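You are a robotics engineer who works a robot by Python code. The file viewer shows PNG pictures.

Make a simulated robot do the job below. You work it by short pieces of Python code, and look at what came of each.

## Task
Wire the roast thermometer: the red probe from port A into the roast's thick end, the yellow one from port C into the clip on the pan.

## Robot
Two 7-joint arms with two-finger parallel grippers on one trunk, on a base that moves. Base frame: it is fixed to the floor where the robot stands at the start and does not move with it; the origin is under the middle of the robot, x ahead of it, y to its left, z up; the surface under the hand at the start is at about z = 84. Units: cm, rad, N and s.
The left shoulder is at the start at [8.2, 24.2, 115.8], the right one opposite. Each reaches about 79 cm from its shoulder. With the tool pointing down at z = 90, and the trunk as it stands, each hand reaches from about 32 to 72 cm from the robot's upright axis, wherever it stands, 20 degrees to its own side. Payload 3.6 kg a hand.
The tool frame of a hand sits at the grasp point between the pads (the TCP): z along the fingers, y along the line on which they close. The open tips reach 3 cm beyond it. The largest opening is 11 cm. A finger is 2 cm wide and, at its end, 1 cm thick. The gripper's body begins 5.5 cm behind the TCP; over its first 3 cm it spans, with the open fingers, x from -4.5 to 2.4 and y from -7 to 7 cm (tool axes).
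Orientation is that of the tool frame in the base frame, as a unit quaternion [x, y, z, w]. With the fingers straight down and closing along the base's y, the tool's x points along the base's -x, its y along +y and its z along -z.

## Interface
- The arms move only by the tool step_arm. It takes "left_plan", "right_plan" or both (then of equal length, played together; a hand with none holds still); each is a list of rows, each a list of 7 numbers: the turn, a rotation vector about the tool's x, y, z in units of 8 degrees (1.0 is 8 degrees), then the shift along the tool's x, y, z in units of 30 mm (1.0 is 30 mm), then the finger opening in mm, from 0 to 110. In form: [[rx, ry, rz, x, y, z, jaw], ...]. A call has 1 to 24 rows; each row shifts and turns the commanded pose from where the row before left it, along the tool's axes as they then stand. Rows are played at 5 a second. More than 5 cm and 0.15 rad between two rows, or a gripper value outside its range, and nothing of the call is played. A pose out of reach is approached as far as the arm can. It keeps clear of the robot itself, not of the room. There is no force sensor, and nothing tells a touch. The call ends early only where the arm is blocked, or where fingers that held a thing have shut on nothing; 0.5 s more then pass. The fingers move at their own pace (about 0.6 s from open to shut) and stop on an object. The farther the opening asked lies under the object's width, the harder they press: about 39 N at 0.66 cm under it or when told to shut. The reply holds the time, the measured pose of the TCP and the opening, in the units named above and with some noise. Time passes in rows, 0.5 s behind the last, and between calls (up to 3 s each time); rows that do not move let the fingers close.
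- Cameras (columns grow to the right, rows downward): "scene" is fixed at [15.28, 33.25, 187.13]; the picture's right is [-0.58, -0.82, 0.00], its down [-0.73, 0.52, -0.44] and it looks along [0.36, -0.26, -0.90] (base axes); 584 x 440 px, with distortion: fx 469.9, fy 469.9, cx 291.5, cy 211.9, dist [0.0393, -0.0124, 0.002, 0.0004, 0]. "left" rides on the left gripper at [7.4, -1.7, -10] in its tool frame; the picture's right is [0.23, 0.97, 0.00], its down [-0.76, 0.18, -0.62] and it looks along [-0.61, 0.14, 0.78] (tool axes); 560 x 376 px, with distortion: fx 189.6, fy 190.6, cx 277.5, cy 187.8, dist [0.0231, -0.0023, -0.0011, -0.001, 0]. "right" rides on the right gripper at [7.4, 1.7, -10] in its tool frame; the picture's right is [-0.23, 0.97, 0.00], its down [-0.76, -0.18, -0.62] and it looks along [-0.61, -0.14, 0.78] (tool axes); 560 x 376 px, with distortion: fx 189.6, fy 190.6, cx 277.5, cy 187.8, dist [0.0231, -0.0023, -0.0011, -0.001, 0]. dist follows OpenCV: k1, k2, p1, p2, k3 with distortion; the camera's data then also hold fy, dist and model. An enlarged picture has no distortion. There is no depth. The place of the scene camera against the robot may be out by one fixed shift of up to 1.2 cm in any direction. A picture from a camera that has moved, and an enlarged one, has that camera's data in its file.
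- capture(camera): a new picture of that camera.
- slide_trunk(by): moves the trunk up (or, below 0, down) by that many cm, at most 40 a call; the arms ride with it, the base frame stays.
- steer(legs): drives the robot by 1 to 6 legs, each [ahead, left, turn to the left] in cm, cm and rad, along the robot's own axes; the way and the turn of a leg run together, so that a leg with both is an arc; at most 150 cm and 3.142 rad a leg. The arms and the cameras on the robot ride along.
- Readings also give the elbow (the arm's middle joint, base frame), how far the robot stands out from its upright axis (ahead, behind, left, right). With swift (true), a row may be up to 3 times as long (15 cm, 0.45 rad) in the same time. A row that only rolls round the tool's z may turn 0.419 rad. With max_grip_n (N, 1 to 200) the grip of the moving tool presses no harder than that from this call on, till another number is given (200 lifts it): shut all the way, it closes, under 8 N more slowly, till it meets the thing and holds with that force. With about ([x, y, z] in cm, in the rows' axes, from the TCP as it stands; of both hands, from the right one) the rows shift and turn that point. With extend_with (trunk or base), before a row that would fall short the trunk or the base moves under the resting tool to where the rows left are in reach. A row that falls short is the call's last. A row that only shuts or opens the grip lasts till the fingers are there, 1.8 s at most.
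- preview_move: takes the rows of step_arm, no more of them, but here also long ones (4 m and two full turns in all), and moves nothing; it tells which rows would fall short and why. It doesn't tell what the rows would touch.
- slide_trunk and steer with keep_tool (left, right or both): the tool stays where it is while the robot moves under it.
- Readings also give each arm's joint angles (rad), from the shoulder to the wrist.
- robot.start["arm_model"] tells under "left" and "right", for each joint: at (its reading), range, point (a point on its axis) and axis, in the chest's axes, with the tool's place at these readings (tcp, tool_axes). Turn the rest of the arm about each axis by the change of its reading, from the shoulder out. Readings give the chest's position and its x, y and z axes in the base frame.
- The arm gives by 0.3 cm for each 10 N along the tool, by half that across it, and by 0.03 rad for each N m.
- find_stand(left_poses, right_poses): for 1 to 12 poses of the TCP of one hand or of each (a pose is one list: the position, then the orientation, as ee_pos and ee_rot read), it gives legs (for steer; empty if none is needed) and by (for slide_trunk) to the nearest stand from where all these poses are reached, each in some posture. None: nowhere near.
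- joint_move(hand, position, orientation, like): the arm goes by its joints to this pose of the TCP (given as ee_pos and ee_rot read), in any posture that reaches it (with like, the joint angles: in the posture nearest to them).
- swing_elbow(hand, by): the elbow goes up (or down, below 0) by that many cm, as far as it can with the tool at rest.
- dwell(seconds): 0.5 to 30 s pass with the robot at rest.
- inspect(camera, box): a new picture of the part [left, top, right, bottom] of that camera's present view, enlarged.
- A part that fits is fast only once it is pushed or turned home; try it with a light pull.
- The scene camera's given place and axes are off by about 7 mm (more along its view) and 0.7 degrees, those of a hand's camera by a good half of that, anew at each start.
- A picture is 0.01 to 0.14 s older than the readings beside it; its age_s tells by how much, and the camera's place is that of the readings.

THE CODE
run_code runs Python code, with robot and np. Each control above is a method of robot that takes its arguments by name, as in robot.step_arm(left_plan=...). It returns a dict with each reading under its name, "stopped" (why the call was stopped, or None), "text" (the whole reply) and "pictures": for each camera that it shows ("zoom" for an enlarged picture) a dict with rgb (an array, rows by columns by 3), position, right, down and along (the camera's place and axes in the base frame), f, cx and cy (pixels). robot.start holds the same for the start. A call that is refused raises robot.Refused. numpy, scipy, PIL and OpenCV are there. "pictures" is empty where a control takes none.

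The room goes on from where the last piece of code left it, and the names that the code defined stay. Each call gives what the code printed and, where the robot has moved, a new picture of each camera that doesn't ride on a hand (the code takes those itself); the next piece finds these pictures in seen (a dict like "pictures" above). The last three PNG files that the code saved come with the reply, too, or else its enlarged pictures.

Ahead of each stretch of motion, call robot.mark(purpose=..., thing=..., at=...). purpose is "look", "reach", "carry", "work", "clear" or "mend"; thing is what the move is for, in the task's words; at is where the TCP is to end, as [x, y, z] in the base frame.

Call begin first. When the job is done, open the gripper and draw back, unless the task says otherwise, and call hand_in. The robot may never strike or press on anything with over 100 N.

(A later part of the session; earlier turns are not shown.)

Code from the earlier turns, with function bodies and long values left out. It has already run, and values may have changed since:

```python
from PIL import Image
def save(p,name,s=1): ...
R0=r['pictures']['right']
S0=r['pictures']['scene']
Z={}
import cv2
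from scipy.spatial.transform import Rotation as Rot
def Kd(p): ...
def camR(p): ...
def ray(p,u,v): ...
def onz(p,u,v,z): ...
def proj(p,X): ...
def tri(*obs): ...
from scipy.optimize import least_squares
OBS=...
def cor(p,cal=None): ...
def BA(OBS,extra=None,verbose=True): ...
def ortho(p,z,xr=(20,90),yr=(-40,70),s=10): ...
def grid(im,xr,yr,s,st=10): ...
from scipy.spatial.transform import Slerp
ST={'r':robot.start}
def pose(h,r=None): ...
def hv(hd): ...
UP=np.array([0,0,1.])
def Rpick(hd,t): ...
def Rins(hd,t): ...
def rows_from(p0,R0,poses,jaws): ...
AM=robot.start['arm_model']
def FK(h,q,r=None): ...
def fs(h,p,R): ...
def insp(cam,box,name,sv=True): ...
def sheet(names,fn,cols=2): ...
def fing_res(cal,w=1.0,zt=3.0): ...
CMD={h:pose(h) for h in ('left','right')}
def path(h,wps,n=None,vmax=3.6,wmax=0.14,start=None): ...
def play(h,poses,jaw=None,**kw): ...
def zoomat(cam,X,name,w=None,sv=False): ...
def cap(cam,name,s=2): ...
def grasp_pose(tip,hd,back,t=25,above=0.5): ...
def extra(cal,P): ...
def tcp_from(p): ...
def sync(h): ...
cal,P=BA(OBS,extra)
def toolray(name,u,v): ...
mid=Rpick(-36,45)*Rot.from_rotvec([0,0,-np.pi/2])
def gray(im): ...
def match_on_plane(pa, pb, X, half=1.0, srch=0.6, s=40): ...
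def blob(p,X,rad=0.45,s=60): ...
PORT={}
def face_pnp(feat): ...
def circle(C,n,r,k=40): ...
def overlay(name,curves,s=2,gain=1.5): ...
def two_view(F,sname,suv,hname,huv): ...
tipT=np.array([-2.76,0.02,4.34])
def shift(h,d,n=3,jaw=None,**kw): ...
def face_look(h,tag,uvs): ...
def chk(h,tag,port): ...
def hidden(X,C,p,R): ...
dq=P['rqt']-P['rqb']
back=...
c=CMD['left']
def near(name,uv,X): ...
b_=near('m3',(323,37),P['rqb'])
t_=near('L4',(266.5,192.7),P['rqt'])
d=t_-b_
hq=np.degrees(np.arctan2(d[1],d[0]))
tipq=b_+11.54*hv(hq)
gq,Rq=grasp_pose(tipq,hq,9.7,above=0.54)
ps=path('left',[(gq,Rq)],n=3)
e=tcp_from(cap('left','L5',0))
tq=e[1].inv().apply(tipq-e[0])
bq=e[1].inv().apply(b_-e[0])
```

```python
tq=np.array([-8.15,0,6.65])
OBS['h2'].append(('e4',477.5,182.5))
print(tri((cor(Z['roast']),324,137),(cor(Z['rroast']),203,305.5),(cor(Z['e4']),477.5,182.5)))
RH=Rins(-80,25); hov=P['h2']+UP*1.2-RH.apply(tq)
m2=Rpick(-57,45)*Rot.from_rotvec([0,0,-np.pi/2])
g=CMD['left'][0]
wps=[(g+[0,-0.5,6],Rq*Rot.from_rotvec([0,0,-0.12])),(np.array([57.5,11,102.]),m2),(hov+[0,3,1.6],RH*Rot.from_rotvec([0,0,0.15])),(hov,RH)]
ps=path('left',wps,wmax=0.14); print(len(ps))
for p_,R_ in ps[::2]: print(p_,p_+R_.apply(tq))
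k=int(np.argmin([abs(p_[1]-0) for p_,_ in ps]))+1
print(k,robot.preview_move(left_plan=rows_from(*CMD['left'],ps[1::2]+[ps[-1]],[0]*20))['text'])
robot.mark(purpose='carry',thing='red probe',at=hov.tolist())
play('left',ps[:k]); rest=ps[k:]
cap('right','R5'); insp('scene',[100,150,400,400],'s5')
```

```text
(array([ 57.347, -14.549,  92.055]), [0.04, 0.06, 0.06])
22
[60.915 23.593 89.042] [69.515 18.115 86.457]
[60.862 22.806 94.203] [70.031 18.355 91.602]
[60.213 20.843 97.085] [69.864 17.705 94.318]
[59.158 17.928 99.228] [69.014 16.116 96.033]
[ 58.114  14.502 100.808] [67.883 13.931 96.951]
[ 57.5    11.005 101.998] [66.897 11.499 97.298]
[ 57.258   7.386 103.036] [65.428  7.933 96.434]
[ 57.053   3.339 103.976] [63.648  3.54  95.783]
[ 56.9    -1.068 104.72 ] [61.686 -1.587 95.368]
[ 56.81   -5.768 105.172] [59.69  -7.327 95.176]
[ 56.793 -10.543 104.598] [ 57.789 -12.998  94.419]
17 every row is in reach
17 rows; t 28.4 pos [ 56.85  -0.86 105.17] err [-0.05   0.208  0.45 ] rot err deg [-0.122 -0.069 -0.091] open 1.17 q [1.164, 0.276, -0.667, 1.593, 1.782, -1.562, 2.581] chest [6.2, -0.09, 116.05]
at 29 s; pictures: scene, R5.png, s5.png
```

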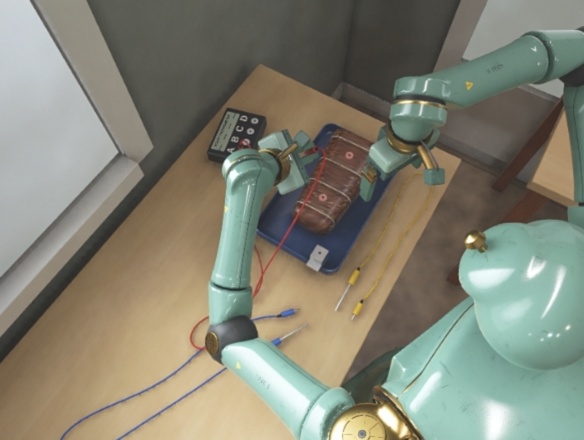

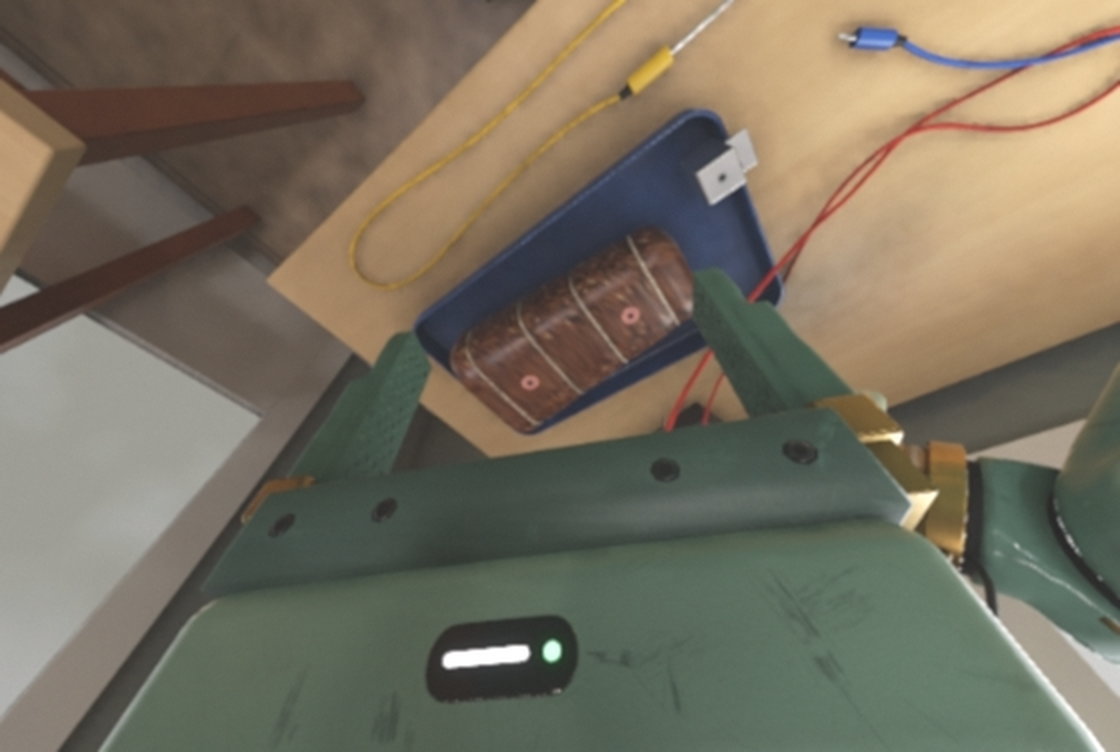

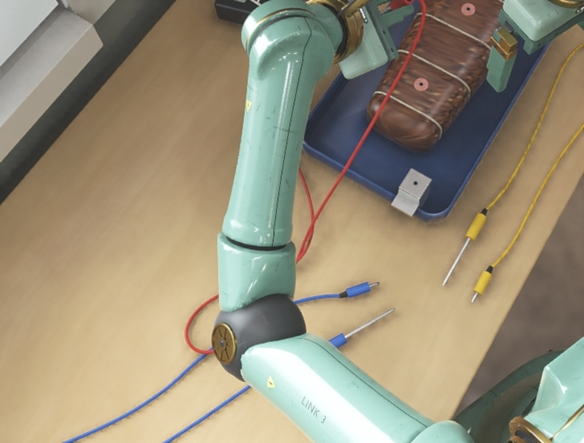

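```python
play('left',rest)
cap('right','R6',0); cap('left','L6'); insp('scene',[100,100,420,400],'s6')
zoomat('right',P['h2']+UP*1.5,'p1'); zoomat('left',P['h2']+UP*3,'p2'); zoomat('scene',P['h2']+UP*4,'p3'); zoomat('right',[40,22,84],'p4',w=220)
sheet(['p1','p2','p3','p4'],'sh.png')
e=tcp_from(Z['p2']); tw=e[0]+e[1].apply(tq); print(tw,proj(cor(Z['p1']),[P['h2'],tw]),proj(cor(Z['p2']),[P['h2'],tw]))
```

```text
5 rows; t 30.0 pos [ 56.75 -11.79 103.87] err [-0.043  0.155  0.207] rot err deg [-0.507  0.254 -0.471] open 1.17 q [1.119, 0.021, -0.698, 1.403, 1.627, -1.312, 2.953] chest [6.21, -0.12, 116.04]
[ 57.387 -14.59   93.607] [[281.986 159.933]
 [278.207 188.165]] [[256.969 241.519]
 [260.752 212.01 ]]
at 30 s; pictures: scene, L6.png, s6.png, sh.png
```

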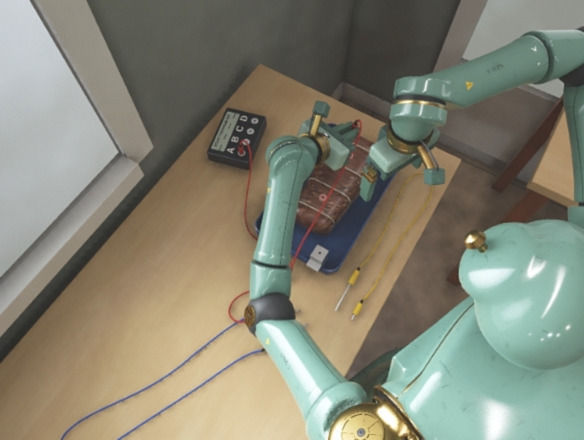

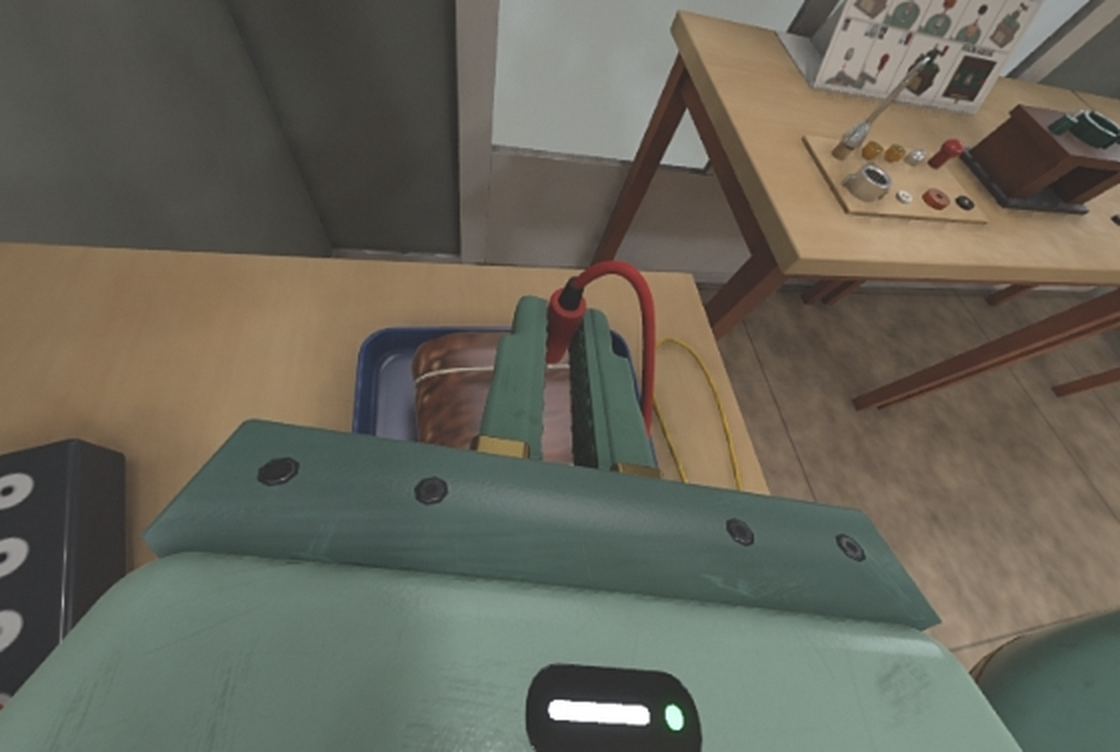

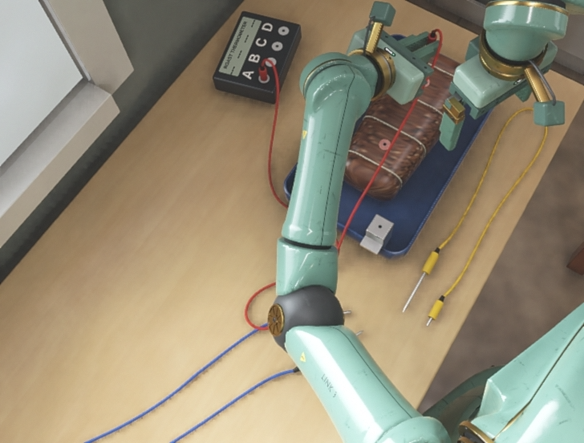

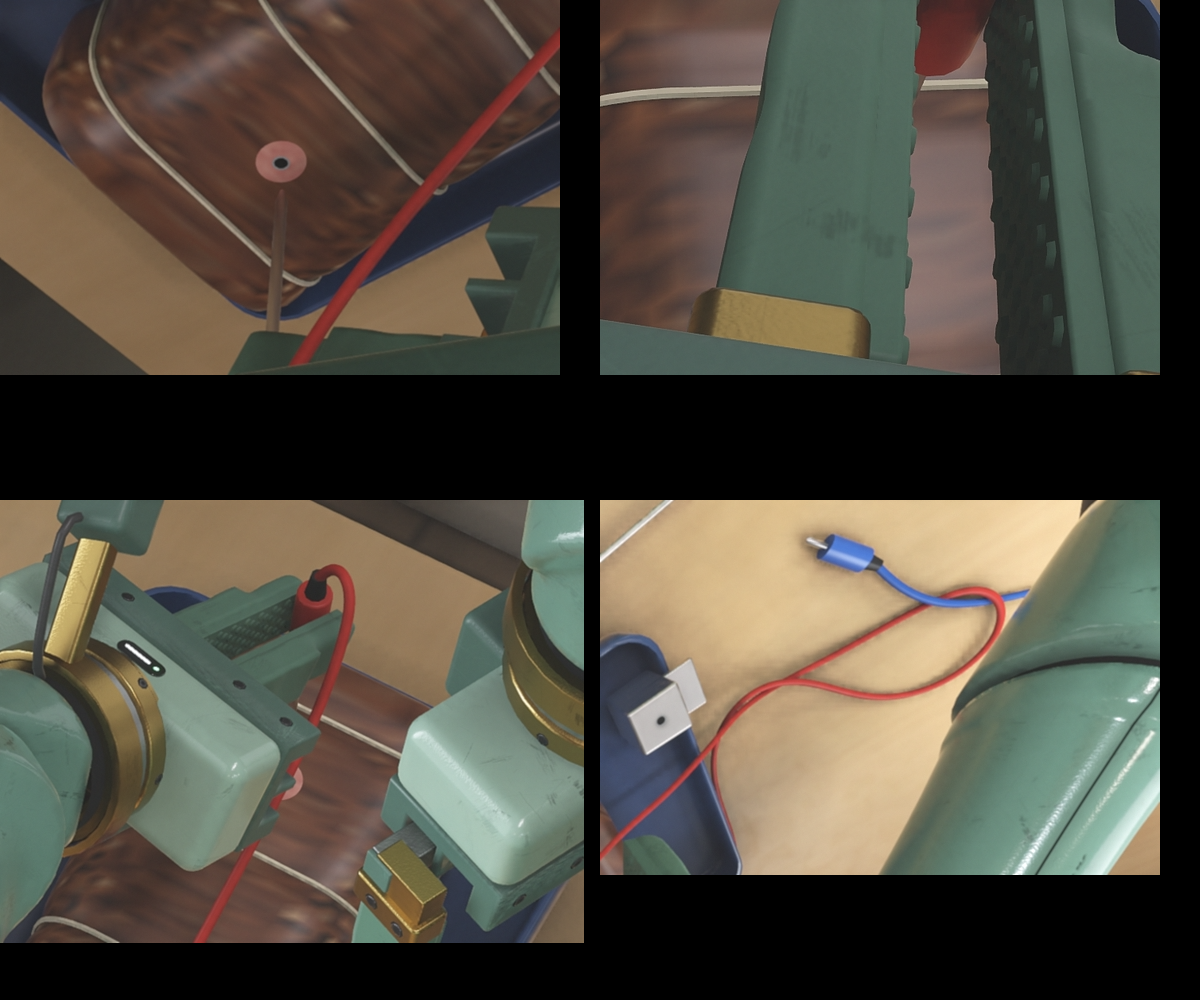

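```python
def crop(name,c,half=50,s=6,gain=1.5):
    im=np.asarray(Z[name]['rgb']).astype(float); u0,v0=int(c[0]-half),int(c[1]-half)
    im=np.pad(im,((200,200),(200,200),(0,0)))[v0+200:v0+200+2*half,u0+200:u0+200+2*half]
    out=cv2.resize(np.clip(im*gain,0,255).astype(np.uint8),None,fx=s,fy=s,interpolation=cv2.INTER_CUBIC)
    for u in range((u0//10+1)*10,u0+2*half,10):
        x=int((u-u0+0.5)*s); cv2.line(out,(x,0),(x,8),(0,255,0),1); cv2.putText(out,str(u),(x-12,20),0,0.4,(0,255,0),1)
    for v in range((v0//10+1)*10,v0+2*half,10):
        y=int((v-v0+0.5)*s); cv2.line(out,(0,y),(8,y),(0,255,0),1); cv2.putText(out,str(v),(10,y+4),0,0.4,(0,255,0),1)
    return out
zoomat('left',tw+UP*9,'p5'); zoomat('right',[37,18,84.4],'p6')
Image.fromarray(np.vstack([np.hstack([crop('p1',(280,190)),crop('p3',(315,100))]),np.hstack([crop('p5',(305,110),75,4),crop('p6',(280,187),150,2,1)])])).save('z.png')
print(tri((cor(Z['roast']),324,137),(cor(Z['p1']),280.5,163),(cor(Z['e4']),477.5,182.5)))
```

```text
(array([ 57.366, -14.567,  92.079]), [0.05, 0.12, 0.1])
at 30 s; pictures: z.png
```

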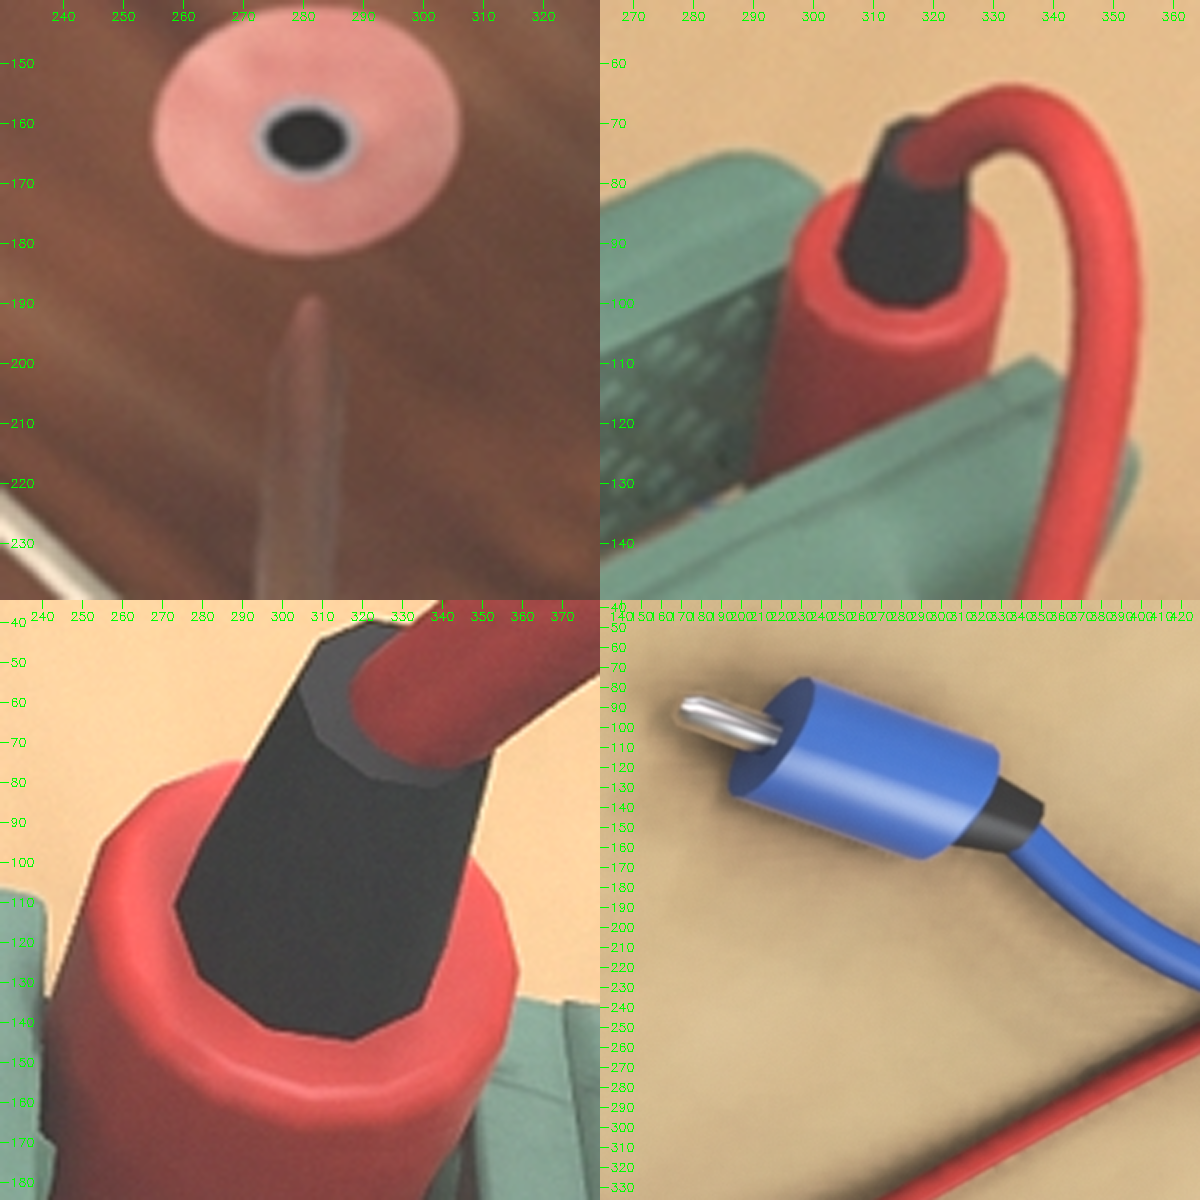

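```python
p1=cor(Z['p1']); zh=92.1
hole=onz(p1,280.5,162.6,zh)
for zt in (93.3,93.45,93.6,93.75): print(zt,hole-onz(p1,281.6,188.5,zt))
top,er=tri((cor(Z['p3']),314.3,93.5),(cor(Z['p5']),305,120)); print('top',top,er,e[1].inv().apply(top-e[0]),'rel hole',top-P['h2'])
print('tip by readings',pose('left')[0]+pose('left')[1].apply(tq),'by cam',tw,'by cmd',CMD['left'][0]+CMD['left'][1].apply(tq))
print('axis',e[1].apply([np.cos(np.radians(25)),0,-np.sin(np.radians(25))]))
a=onz(cor(Z['p6']),169,91,84.4); b=onz(cor(Z['p6']),345,152,84.4); print(a,b,np.linalg.norm(a-b),np.degrees(np.arctan2(*(b-a)[[1,0]])),np.degrees(np.arctan2(*(P['bpb']-P['bpt'])[[1,0]])))
```

```text
93.3 [-0.201 -0.053 -1.2  ]
93.45 [-0.078 -0.095 -1.35 ]
93.6 [ 0.046 -0.137 -1.5  ]
93.75 [ 0.17  -0.178 -1.65 ]
top [ 57.392 -14.444 104.123] [0.05, 0.05] [1.353 0.023 2.145] rel hole [ 0.15   0.045 11.856]
tip by readings [ 57.132 -14.427  93.694] by cam [ 57.387 -14.59   93.607] by cmd [ 57.241 -14.489  93.466]
axis [0.004 0.008 1.   ]
[35.633 15.086 84.4  ] [37.913 19.772 84.4  ] 5.210907110551667 64.0565615075348 84.7864374405471
at 30 s; pictures: none, as the robot has not moved
```

```python
robot.mark(purpose='work',thing="red probe into the roast's thick end",at=(CMD['left'][0]+[0,-0.1,-8.4]).tolist())
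shift('left',[0.0,-0.11,-1.3],3)
zoomat('right',P['h2']+UP*1.5,'q1')
Image.fromarray(crop('q1',(280,180))).save('z.png')
print(proj(cor(Z['q1']),[hole]))
```

```text
3 rows; t 30.8 pos [ 56.7  -11.88 102.6 ] err [-0.093  0.175  0.237] rot err deg [-0.312  0.09  -0.451] open 1.17 q [1.094, 0.023, -0.702, 1.398, 1.614, -1.295, 2.925] chest [6.21, -0.11, 116.04]
[[280.461 162.433]]
at 31 s; pictures: scene, z.png
```

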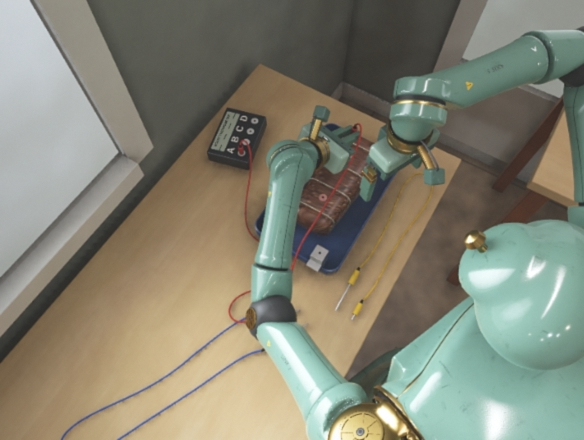

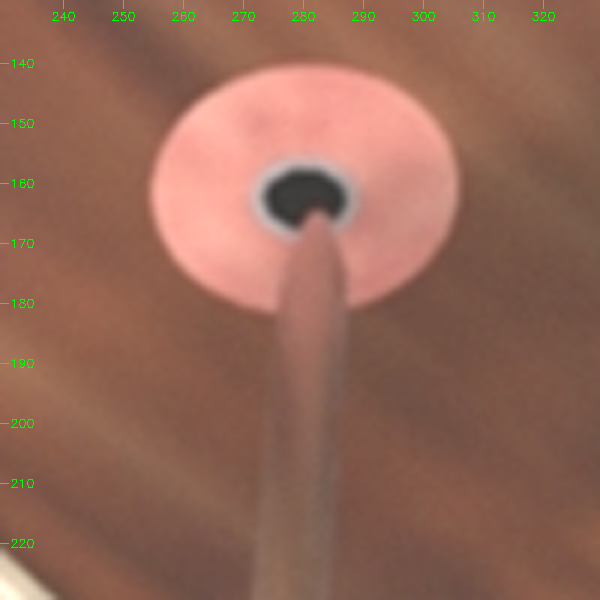

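```python
c=CMD['left']
play('left',[(c[0]+np.array(v),c[1]) for v in ([-0.03,-0.07,-0.1],[-0.03,-0.07,-0.5],[-0.03,-0.07,-1.0])])
zoomat('right',P['h2']+UP*1.5,'q2')
Image.fromarray(crop('q2',(280,180))).save('z.png')
```

```text
3 rows; t 31.8 pos [ 56.63 -12.01 101.61] err [-0.133  0.115  0.247] rot err deg [-0.456  0.165 -0.322] open 1.17 q [1.075, 0.021, -0.703, 1.393, 1.607, -1.281, 2.901] chest [6.21, -0.12, 116.04]
at 32 s; pictures: scene, z.png
```

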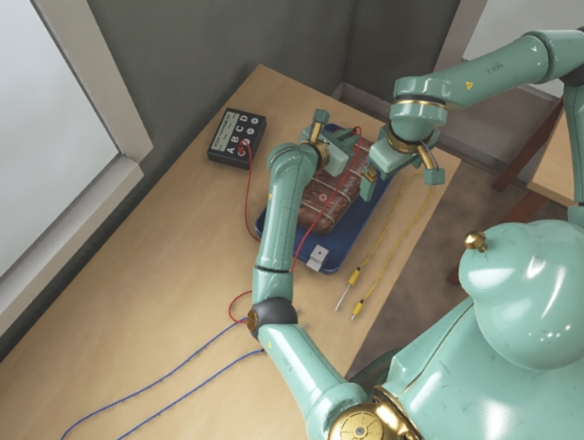

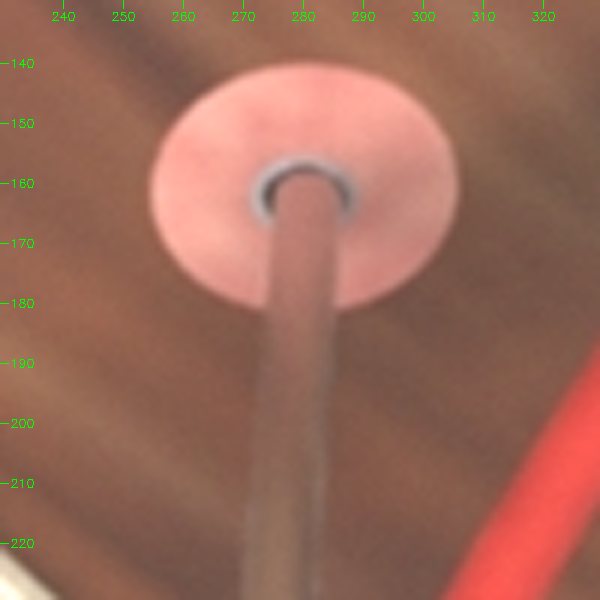

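```python
def push(h,steps,lag0,lim=0.25):
    for s in steps:
        shift(h,[0,0,-s],max(2,int(round(s/0.55))))
        lag=pose(h)[0][2]-CMD[h][0][2]-lag0; print('  lag',round(lag,2))
        if lag>lim or ST['r']['stopped']: break
push('left',[2.0,1.1,1.1,1.0],0.23)
print('depth',0.9+101.61-pose('left')[0][2])
zoomat('right',P['h2']+UP*2.5,'q3'); zoomat('left',P['h2']+UP*4,'q4'); sheet(['q3','q4'],'sh.png')
```

```text
4 rows; t 32.9 pos [ 56.61 -11.94  99.95] err [-0.153  0.185  0.587] rot err deg [-0.847 -0.001 -0.524] open 1.17 q [1.042, 0.021, -0.703, 1.377, 1.6, -1.257, 2.847] chest [6.14, 0.01, 116.04]
  lag 0.36
depth 2.5600000000000023
at 33 s; pictures: scene, sh.png
```

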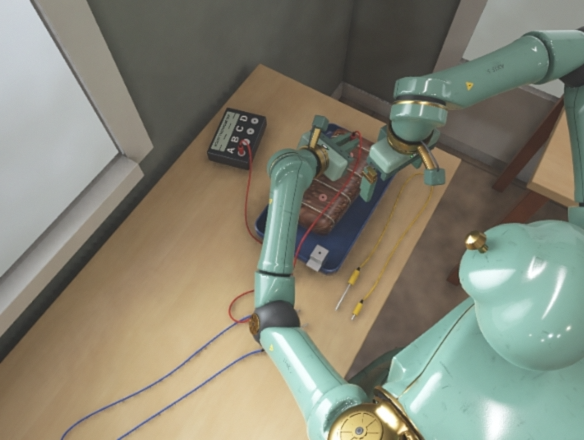

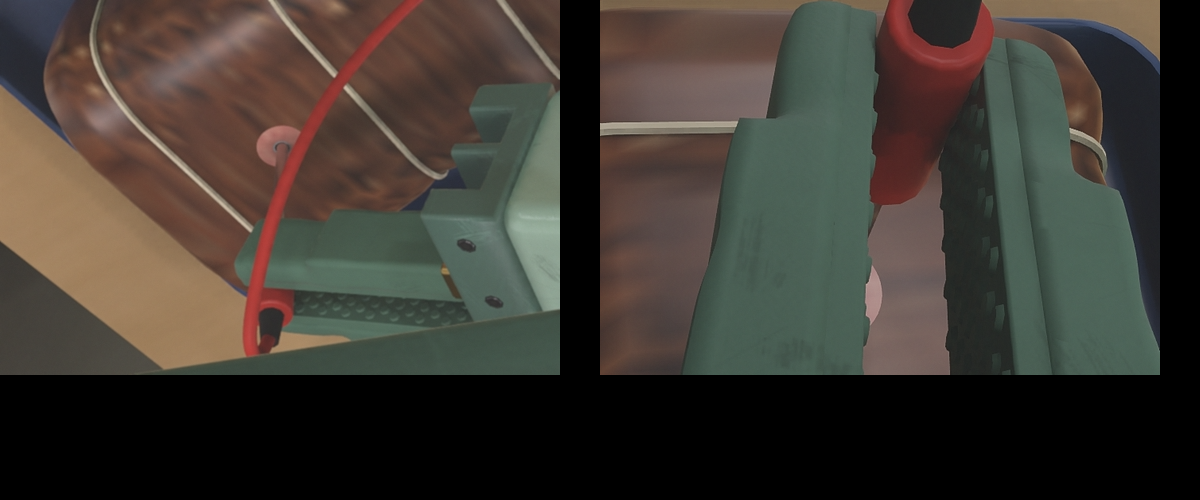

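```python
push('left',[0.7,0.7,0.7,0.7,0.7,0.7],0.23,lim=0.62)
print('depth',0.9+101.61-pose('left')[0][2])
zoomat('right',P['h2']+UP*2.5,'q5'); zoomat('left',P['h2']+UP*4,'q6'); sheet(['q5','q6'],'sh.png')
```

```text
2 rows; t 33.7 pos [ 56.7  -12.02  99.11] err [-0.063  0.105  0.447] rot err deg [-0.55  -0.043 -0.481] open 1.17 q [1.03, 0.019, -0.705, 1.372, 1.592, -1.246, 2.829] chest [6.17, 0.02, 116.03]
  lag 0.22
2 rows; t 34.5 pos [ 56.72 -11.9   98.5 ] err [-0.043  0.225  0.537] rot err deg [-0.545 -0.093 -0.258] open 1.17 q [1.011, 0.009, -0.689, 1.361, 1.583, -1.251, 2.808] chest [6.15, 0.02, 116.08]
  lag 0.31
2 rows; t 35.1 pos [ 56.65 -11.95  98.16] err [-0.113  0.175  0.897] rot err deg [-0.92  -0.444 -0.15 ] open 1.17 q [1.002, 0.009, -0.689, 1.361, 1.576, -1.239, 2.796] chest [6.16, 0.06, 116.06]
  lag 0.67
depth 4.3500000000000085
at 35 s; pictures: scene, sh.png
```

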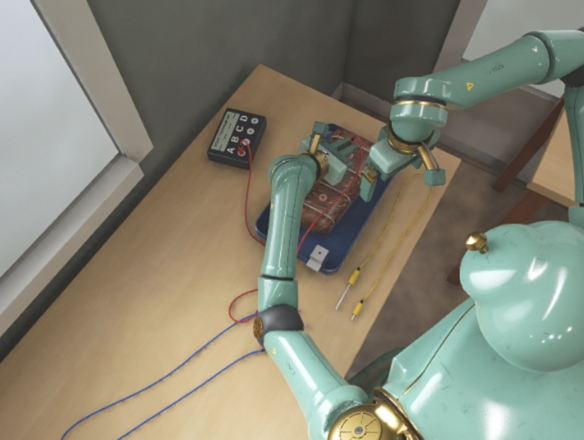

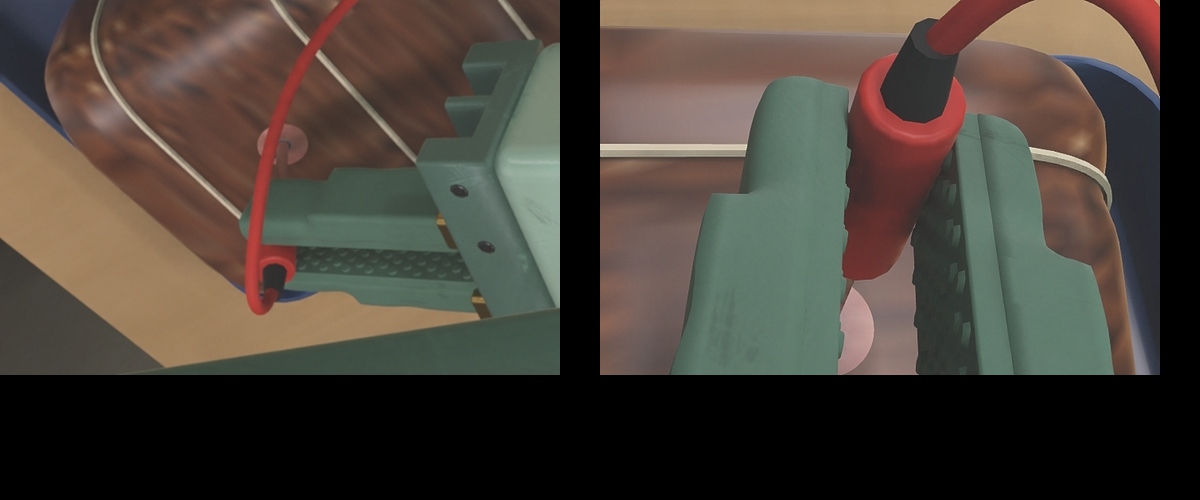

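```python
def track(n0,n1,c,half=20,srch=30):
    a=gray(np.asarray(Z[n0]['rgb']).astype(np.uint8)); b=gray(np.asarray(Z[n1]['rgb']).astype(np.uint8))
    du,dv=Z[n1]['cx']-Z[n0]['cx'],Z[n1]['cy']-Z[n0]['cy']
    t=a[c[1]-half:c[1]+half,c[0]-half:c[0]+half]
    m=cv2.matchTemplate(b,t,cv2.TM_CCOEFF_NORMED); i,j=np.unravel_index(m[1:-1,1:-1].argmax(),(m.shape[0]-2,m.shape[1]-2)); i+=1;j+=1
    di=0.5*(m[i-1,j]-m[i+1,j])/(m[i-1,j]-2*m[i,j]+m[i+1,j]); dj=0.5*(m[i,j-1]-m[i,j+1])/(m[i,j-1]-2*m[i,j]+m[i,j+1])
    return np.array([j+dj+half-c[0]-du,i+di+half-c[1]-dv]),m.max()
shift('left',[0,0,-0.3],2)
zoomat('right',P['h2']+UP*2.5,'q7'); zoomat('left',P['h2']+UP*4,'q8'); sheet(['q7','q8'],'sh.png')
print('handle',track('q5','q7',(276,268),16),'ring',track('q5','q7',(290,145),14),'prev',track('q3','q5',(275,312),16))
print('left ring',track('q6','q8',(265,330),18),'handle in hand',track('q6','q8',(310,110),30))
```

```text
2 rows; t 35.7 pos [ 56.65 -11.91  98.14] err [-0.113  0.215  1.177] rot err deg [-1.144 -0.463 -0.146] open 1.17 q [0.998, 0.009, -0.686, 1.361, 1.58, -1.236, 2.787] chest [6.13, 0.05, 116.06]
handle (array([2.135, 0.411]), np.float32(0.99035835)) ring (array([1.004, 1.252]), np.float32(0.9163095)) prev (array([  1.902, -41.865]), np.float32(0.9860854))
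left ring (array([ 0.369, -1.149]), np.float32(0.9732265)) handle in hand (array([-0.175, -0.205]), np.float32(0.9922104))
at 36 s; pictures: scene, sh.png
```

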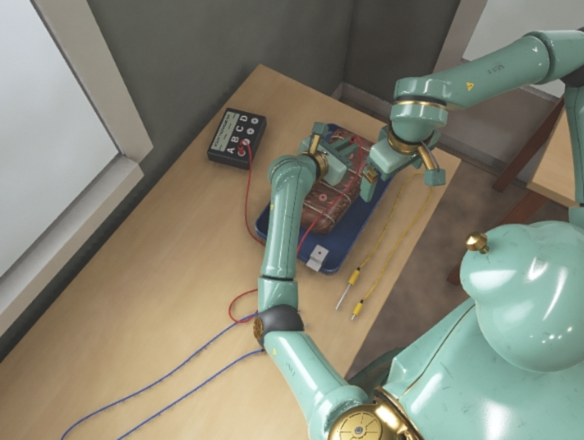

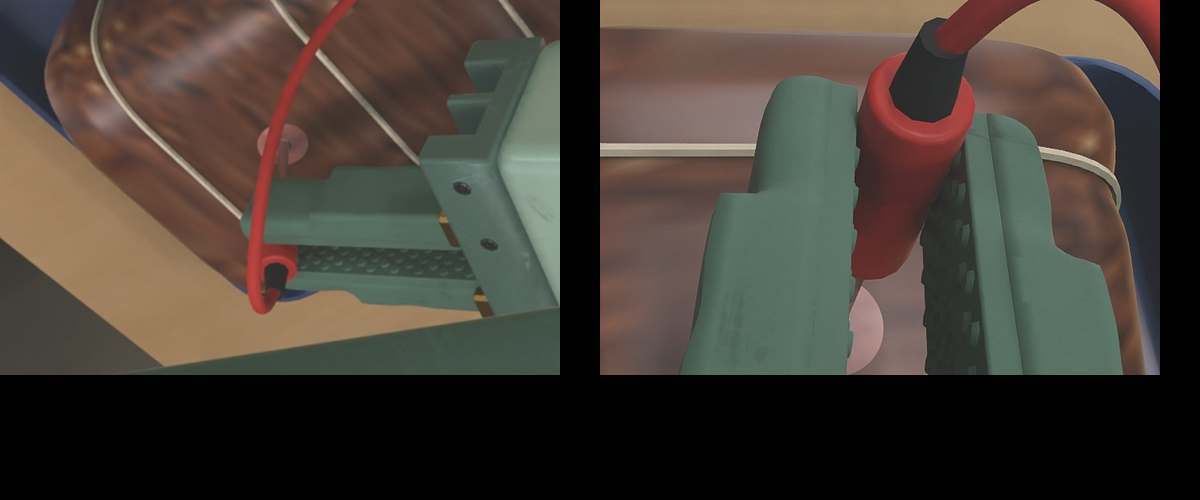

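```python
robot.mark(purpose='work',thing='red probe in the roast, light pull',at=(CMD['left'][0]+[0,0,1.1]).tolist())
shift('left',[0,0,1.1],3)
zoomat('right',P['h2']+UP*2.5,'q9'); zoomat('left',P['h2']+UP*4,'q10')
print('handle',track('q7','q9',(278,267),16),'twine',track('q7','q9',(430,170),20))
print('left ring',track('q8','q10',(274,330),18),'handle in hand',track('q8','q10',(318,110),30))
zoomat('scene',[28.4,5,84.4],'yp'); zoomat('right',[34,2,84.4],'yq')
sheet(['q9','q10','yp','yq'],'sh.png')
c=cap('scene','S7',0)
Image.fromarray(grid(ortho(c,84.0),(20,90),(-40,70),10)).save('o2.png')
```

```text
3 rows; t 36.7 pos [ 56.71 -12.03  98.34] err [-0.053  0.095  0.277] rot err deg [-0.175 -0.197 -0.168] open 1.17 q [1.011, 0.009, -0.695, 1.363, 1.576, -1.251, 2.813] chest [6.28, -0.19, 116.09]
handle (array([-4.19,  0.65]), np.float32(0.99279183)) twine (array([-4.532, -7.07 ]), np.float32(0.63712007))
left ring (array([0.13 , 2.942]), np.float32(0.9920108)) handle in hand (array([-0.162,  0.227]), np.float32(0.9925313))
at 37 s; pictures: scene, sh.png, o2.png
```

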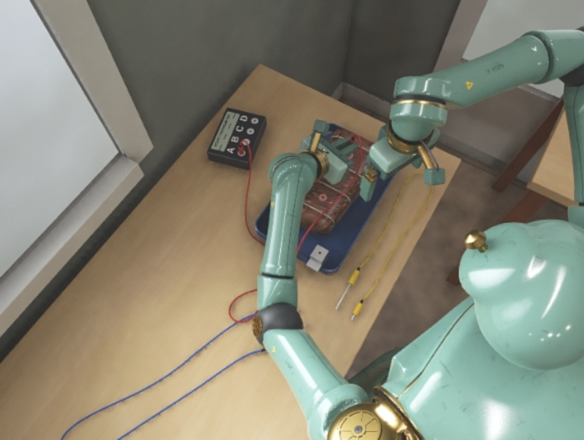

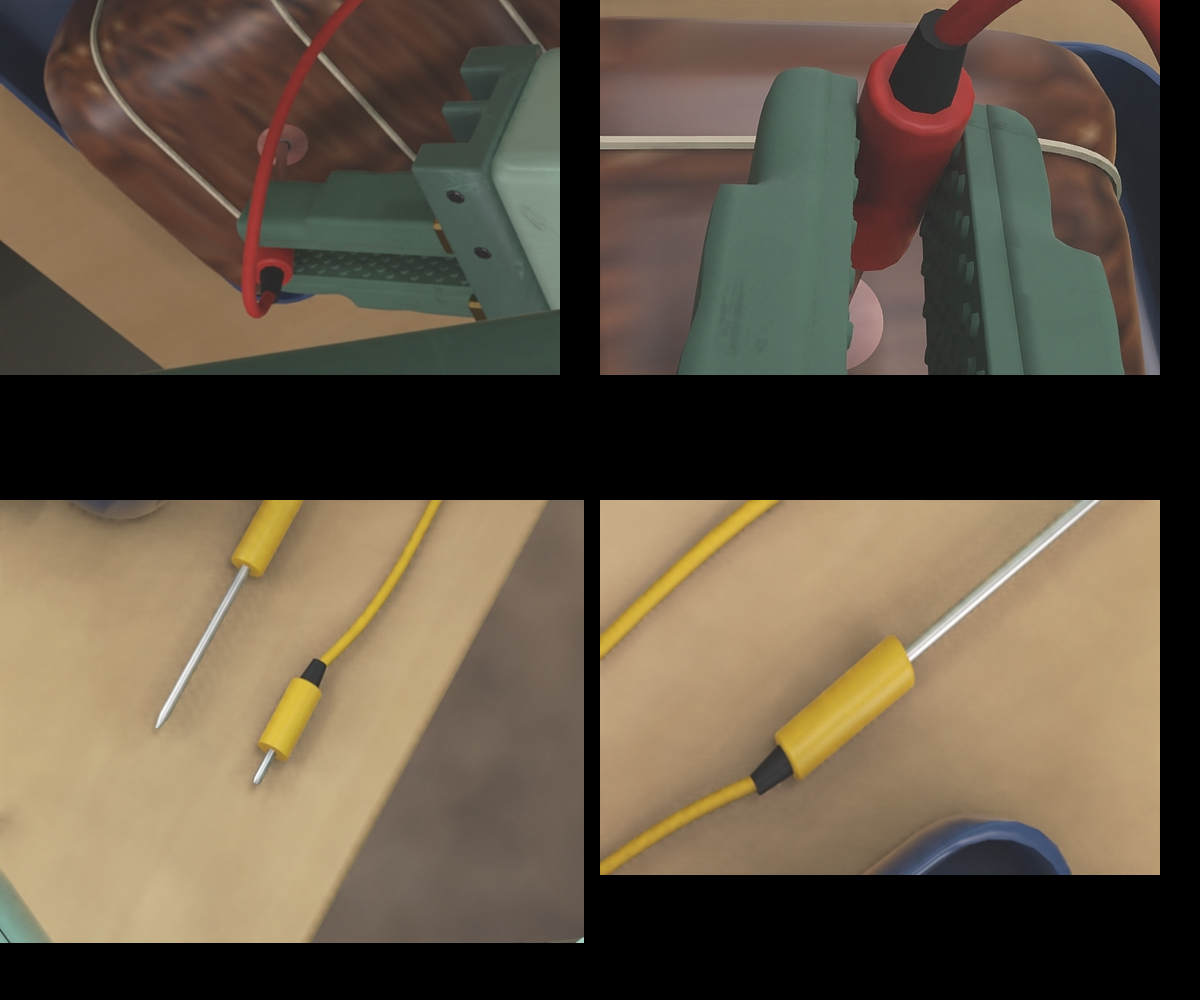

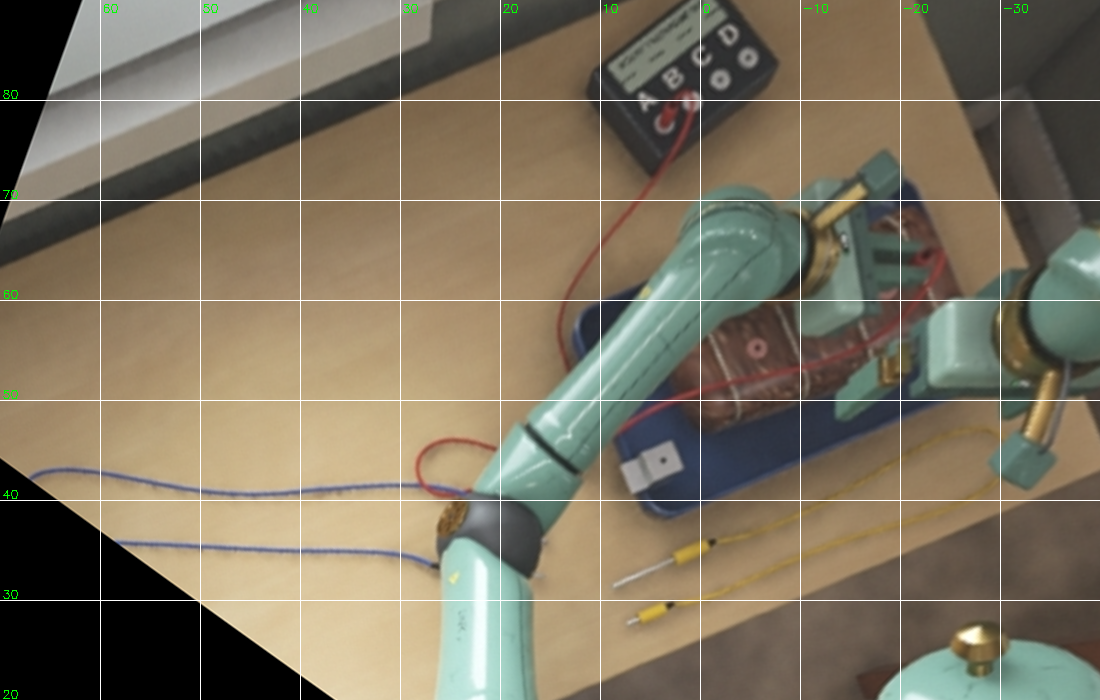

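```python
shift('left',[0,0,0.17],1)
zoomat('right',P['h2']+UP*2.5,'q11'); zoomat('left',P['h2']+UP*4,'q12')
print('handle',track('q9','q11',(274,270),16),'left ring',track('q10','q12',(274,322),18))
Y=cor(Z['yp']); ypt=onz(Y,255,284,84.39); ypb=onz(Y,321,162,84.39); d=ypt-ypb; hy=np.degrees(np.arctan2(d[1],d[0])); print(ypt,ypb,hy,np.linalg.norm(d))
yqt=onz(Y,156.5,228,84.42); print(yqt,P['yqb'])
gy,Ry=grasp_pose(ypt,hy,3.6); gz,Rz=grasp_pose(yqt,hy,9.7)
c=CMD['left']; cr=CMD['right']
park=(np.array([42,-32,113.5]),cr[1])
for hd in (-30,-20,-10,0,10):
    R=Rins(hd,25); p=PORT['C']+UP*1.0-R.apply(tipT)
    W=[(c[0]-4*hv(-80)+[0,0,1],c[1]),(np.array([50,-2,104.]),c[1]),(gy-Ry.apply([0,0,7]),Ry),(gy,Ry),(gy+[0,0,10],Ry),(np.array([55,0,104.]),Slerp([0,1],Rot.concatenate([Ry,R]))(0.6)),(p+[0,0,3],R),(p-[0,0,3.2],R)]
    print('L',hd,robot.preview_move(left_plan=rows_from(*c,W,[30]*10),right_plan=rows_from(*cr,[park]*len(W),[110]*10))['text'])
```

```text
1 rows; t 37.1 pos [ 56.72 -12.05  98.38] err [-0.043  0.075  0.147] rot err deg [-0.011 -0.002 -0.185] open 1.17 q [1.014, 0.01, -0.696, 1.365, 1.576, -1.253, 2.819] chest [6.32, -0.21, 116.09]
handle (array([-0.275,  0.693]), np.float32(0.9921517)) left ring (array([-0.107,  1.464]), np.float32(0.9841169))
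[27.407  7.503 84.39 ] [29.511  2.734 84.39 ] 113.81246569605813 5.213085107777153
[31.052  9.15  84.42 ] [35.736 -1.385 84.441]
L -30 left hand would fall short: row 3, 4, 5, 6, 7, 8 (row 3: joint 5, 7 at its end (1 is at the shoulder); short by 8.3 cm and 0.576 rad; another posture of the arm reaches the last pose; with extend_with the robot looks for a place from which the rows are in reach)
L -20 left hand would fall short: row 3, 4, 5, 6, 7, 8 (row 3: joint 5, 7 at its end (1 is at the shoulder); short by 8.3 cm and 0.576 rad; another posture of the arm reaches the last pose; with extend_with the robot looks for a place from which the rows are in reach)
L -10 left hand would fall short: row 3, 4, 5, 6, 7, 8 (row 3: joint 5, 7 at its end (1 is at the shoulder); short by 8.3 cm and 0.576 rad; another posture of the arm reaches the last pose; with extend_with the robot looks for a place from which the rows are in reach)
L 0 left hand would fall short: row 3, 4, 5, 6, 7, 8 (row 3: joint 5, 7 at its end (1 is at the shoulder); short by 8.3 cm and 0.576 rad; another posture of the arm reaches the last pose; with extend_with the robot looks for a place from which the rows are in reach)
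L 10 left hand would fall short: row 3, 4, 5, 6, 7, 8 (row 3: joint 5, 7 at its end (1 is at the shoulder); short by 8.3 cm and 0.576 rad; the last pose is in reach with the trunk moved by -10.0 cm; with extend_with the robot looks for a place from which the rows are in reach)
at 37 s; pictures: scene, 301_zoom.png, 303_zoom.png
```

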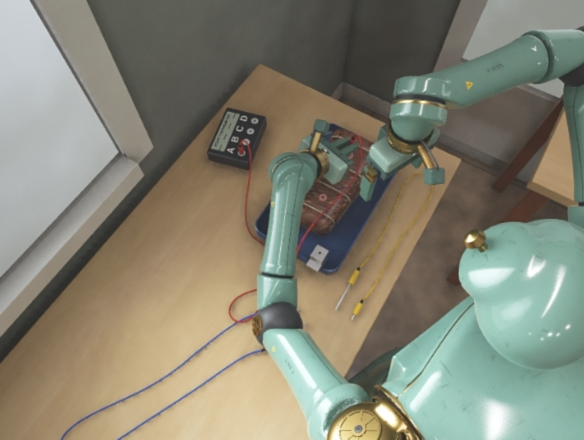

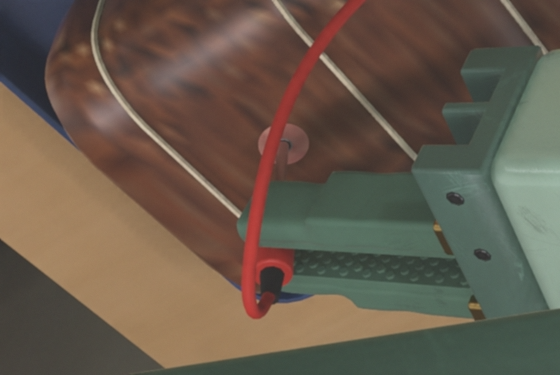

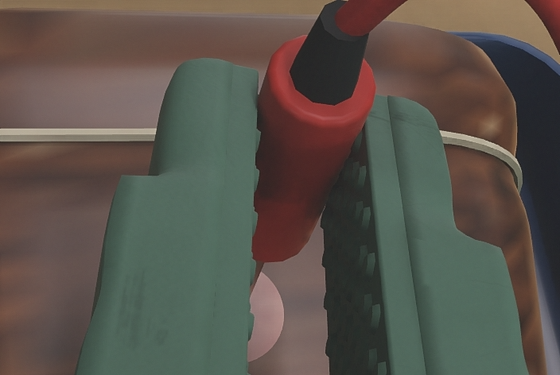

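```python
def IK(h,p,R,q0,fix=None,r=None,wreg=0.02):
    rg=np.array(AM[h]['range'])
    def res(q):
        f=FK(h,q,r); e=[f[0]-p,20*(f[1]*R.inv()).as_rotvec(),wreg*(q-q0)]
        if fix is not None: e.append([0.3*(f[2][3][2]-fix)])
        return np.concatenate(e)
    s=least_squares(res,np.clip(q0,rg[:,0]+1e-3,rg[:,1]-1e-3),bounds=(rg[:,0],rg[:,1]),max_nfev=60)
    return s.x,np.linalg.norm(s.fun[:6])
rng=np.random.default_rng(0)
def sols(h,p,R,ez,n=10):
    out=[]; rg=np.array(AM[h]['range'])
    for i in range(n):
        q0=np.concatenate([[1.2,0.5,-0.8,1.5],rng.uniform(rg[4:,0],rg[4:,1])])
        q,er=IK(h,p,R,q0,ez)
        if er<0.1 and not any(np.abs(q-o).max()<0.3 for o in out): out.append(q)
    return out
RC=Rins(0,25); pC=PORT['C']-UP*1.6-RC.apply(tipT)
for h in ('left','right'):
    for nm,p,R,ezs in (('yplug',gy,Ry,(100,112,124)),('C',pC,RC,(106,))):
        for ez in ezs:
            for q in sols(h,p,R,ez,8): print(h,nm,ez,q,FK(h,q)[2][3],FK(h,q)[2][5])
```

```text
left yplug 112 [ 1.651  0.075 -1.877  1.964  2.326 -2.008 -1.729] [ 39.332  23.51  112.   ] [ 32.249  -3.469 104.256]
left yplug 112 [ 1.651  0.075 -1.876  1.964 -2.148  2.009  0.08 ] [ 39.332  23.512 112.   ] [ 32.251  -3.469 104.256]
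left yplug 124 [ 2.075 -0.15  -2.226  1.964 -1.523  1.347  0.235] [ 37.659  17.001 123.999] [ 32.251  -3.47  104.256]
left yplug 124 [ 2.075 -0.15  -2.227  1.964  2.379 -1.347 -2.148] [ 37.658  16.999 124.   ] [ 32.249  -3.47  104.256]
right yplug 100 [ 1.19   0.339 -1.471  2.145 -2.433  1.605  2.405] [ 34.21  -32.028 100.   ] [ 32.251  -3.464 104.254]
right yplug 100 [ 1.19   0.339 -1.472  2.145  1.664 -1.605  0.219] [ 34.208 -32.036 100.   ] [ 32.245  -3.473 104.251]
right yplug 112 [ 1.652  0.287 -1.9    2.145 -2.079  1.042  2.761] [ 38.712 -30.593 112.   ] [ 32.25   -3.463 104.255]
right yplug 112 [ 1.652  0.288 -1.9    2.145  1.62  -1.041  0.179] [ 38.71  -30.601 112.   ] [ 32.245  -3.473 104.251]
right yplug 124 [ 2.071  0.049 -2.278  2.145  1.582 -0.447  0.152] [ 38.452 -23.703 123.999] [ 32.244  -3.473 104.252]
right C 106 [ 1.419 -0.116 -1.56   0.625  0.391 -0.871 -1.473] [ 37.283 -17.898 106.   ] [59.344 -0.621 98.747]
at 37 s; pictures: none, as the robot has not moved
```

```python
def axes(h,q):
    m=AM[h]; R=np.eye(3); out=[]
    for i in range(7):
        a=np.array(m['axis'][i]); out.append(np.array(ST['r']['chest axes']).T@R@a)
        R=R@Rot.from_rotvec(a/np.linalg.norm(a)*(q[i]-m['at'][i])).as_matrix()
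    return out
for hd in (0,8,15):
  R=Rins(hd,27); p=PORT['C']-UP*1.6-R.apply(tipT)
  for q0 in ([1.419,-0.116,-1.56,0.625,0.391,-0.871,-1.473],[1.419,-0.116,-1.56,0.625,-2.2,0.871,1.15]):
    q,er=IK('right',p,R,np.array(q0),106); print('C',hd,q,round(er,2),'disc dir',-axes('right',q)[5],FK('right',q)[2][5])
for hd in (30,50,70,90,114):
  R=Rins(hd,25); p=P['clip']-UP*3-R.apply(tq)
  for q0 in ([1.4,0.4,-1.56,2.2,0.391,-0.871,-1.473],[1.419,0.4,-1.56,2.2,-2.2,0.871,1.15]):
    q,er=IK('right',p,R,np.array(q0),106); print('clip',hd,q,round(er,2),FK('right',q)[2][3],FK('right',q)[2][5],[hidden(X,cor(S0)['position'],p+UP*4,R) for X in (P['clip'],P['clip']+UP)])
print(ST['r']['right_joint angles'])
```

```text
C 0 [ 1.411 -0.13  -1.485  0.594  0.414 -0.866 -1.568] 0.0 disc dir [-0.839 -0.002 -0.544] [59.787 -0.621 99.436]
C 0 [ 1.525 -0.17  -1.889  0.538 -2.862  0.791  1.303] 0.3 disc dir [-0.063 -0.228  0.972] [60.054 -0.463 99.372]
C 8 [ 1.421 -0.025 -1.522  0.72   0.454 -0.747 -1.682] 0.0 disc dir [-0.841 -0.022 -0.54 ] [59.975 -3.341 99.436]
C 8 [ 1.528 -0.055 -1.822  0.677 -2.862  0.677  1.238] 0.41 disc dir [-0.02  -0.29   0.957] [60.367 -3.285 99.568]
C 15 [ 1.422  0.038 -1.522  0.767  0.504 -0.611 -1.849] 0.0 disc dir [-0.857  0.016 -0.515] [60.449 -5.68  99.435]
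C 15 [ 1.467  0.03  -1.627  0.745 -2.862  0.578  1.027] 0.32 disc dir [ 0.024 -0.461  0.887] [60.74  -5.762 99.623]
clip 30 [ 1.44   0.296 -1.778  2.367  0.646 -1.923 -0.954] 0.0 [ 37.313 -30.765 106.   ] [ 25.072  -4.553 105.088] [np.float64(1.1), np.float64(0.8)]
clip 30 [ 1.84   0.33  -1.794  2.277 -2.862  1.422  1.19 ] 7.48 [ 38.585 -31.823 118.028] [ 31.09   -4.516 112.035] [np.float64(1.1), np.float64(0.8)]
clip 50 [ 1.402  0.553 -1.688  2.376  0.439 -1.215 -1.529] 0.0 [ 34.555 -38.304 106.   ] [ 29.494  -9.821 105.085] [np.float64(1.3), np.float64(1.0)]
clip 50 [ 1.273  0.623 -1.41   2.309 -2.862  1.032  0.572] 4.04 [ 32.513 -40.253 103.904] [ 33.682 -11.556 107.502] [np.float64(1.3), np.float64(1.0)]
clip 70 [ 1.357  0.69  -1.557  2.247  0.75  -0.633 -2.301] 0.0 [ 32.235 -42.008 106.   ] [ 35.448 -13.257 105.083] [np.float64(1.9), np.float64(1.5)]
clip 70 [ 1.357  0.69  -1.556  2.247 -2.716  0.634  0.515] 0.0 [ 32.238 -42.005 106.   ] [ 35.45  -13.253 105.094] [np.float64(1.9), np.float64(1.5)]
clip 90 [ 1.35   0.677 -1.464  2.016 -1.572  0.58  -0.688] 0.0 [ 32.47  -41.683 106.001] [ 42.228 -14.448 105.089] [np.float64(2.5), np.float64(2.2)]
clip 90 [ 1.35   0.677 -1.464  2.016 -1.572  0.58  -0.687] 0.0 [ 32.47  -41.683 106.   ] [ 42.228 -14.448 105.09 ] [np.float64(2.5), np.float64(2.2)]
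clip 114 [ 1.379  0.518 -1.412  1.655 -1.164  1.117 -1.536] 0.0 [ 35.047 -37.329 106.001] [ 50.282 -12.734 105.085] [np.float64(3.3), np.float64(3.0)]
clip 114 [ 1.379  0.518 -1.412  1.655 -1.164  1.117 -1.536] 0.0 [ 35.047 -37.328 106.   ] [ 50.282 -12.734 105.085] [np.float64(3.3), np.float64(3.0)]
[2.304, 0.482, -1.665, 1.904, -1.665, 1.915, -2.36]
at 37 s; pictures: none, as the robot has not moved
```

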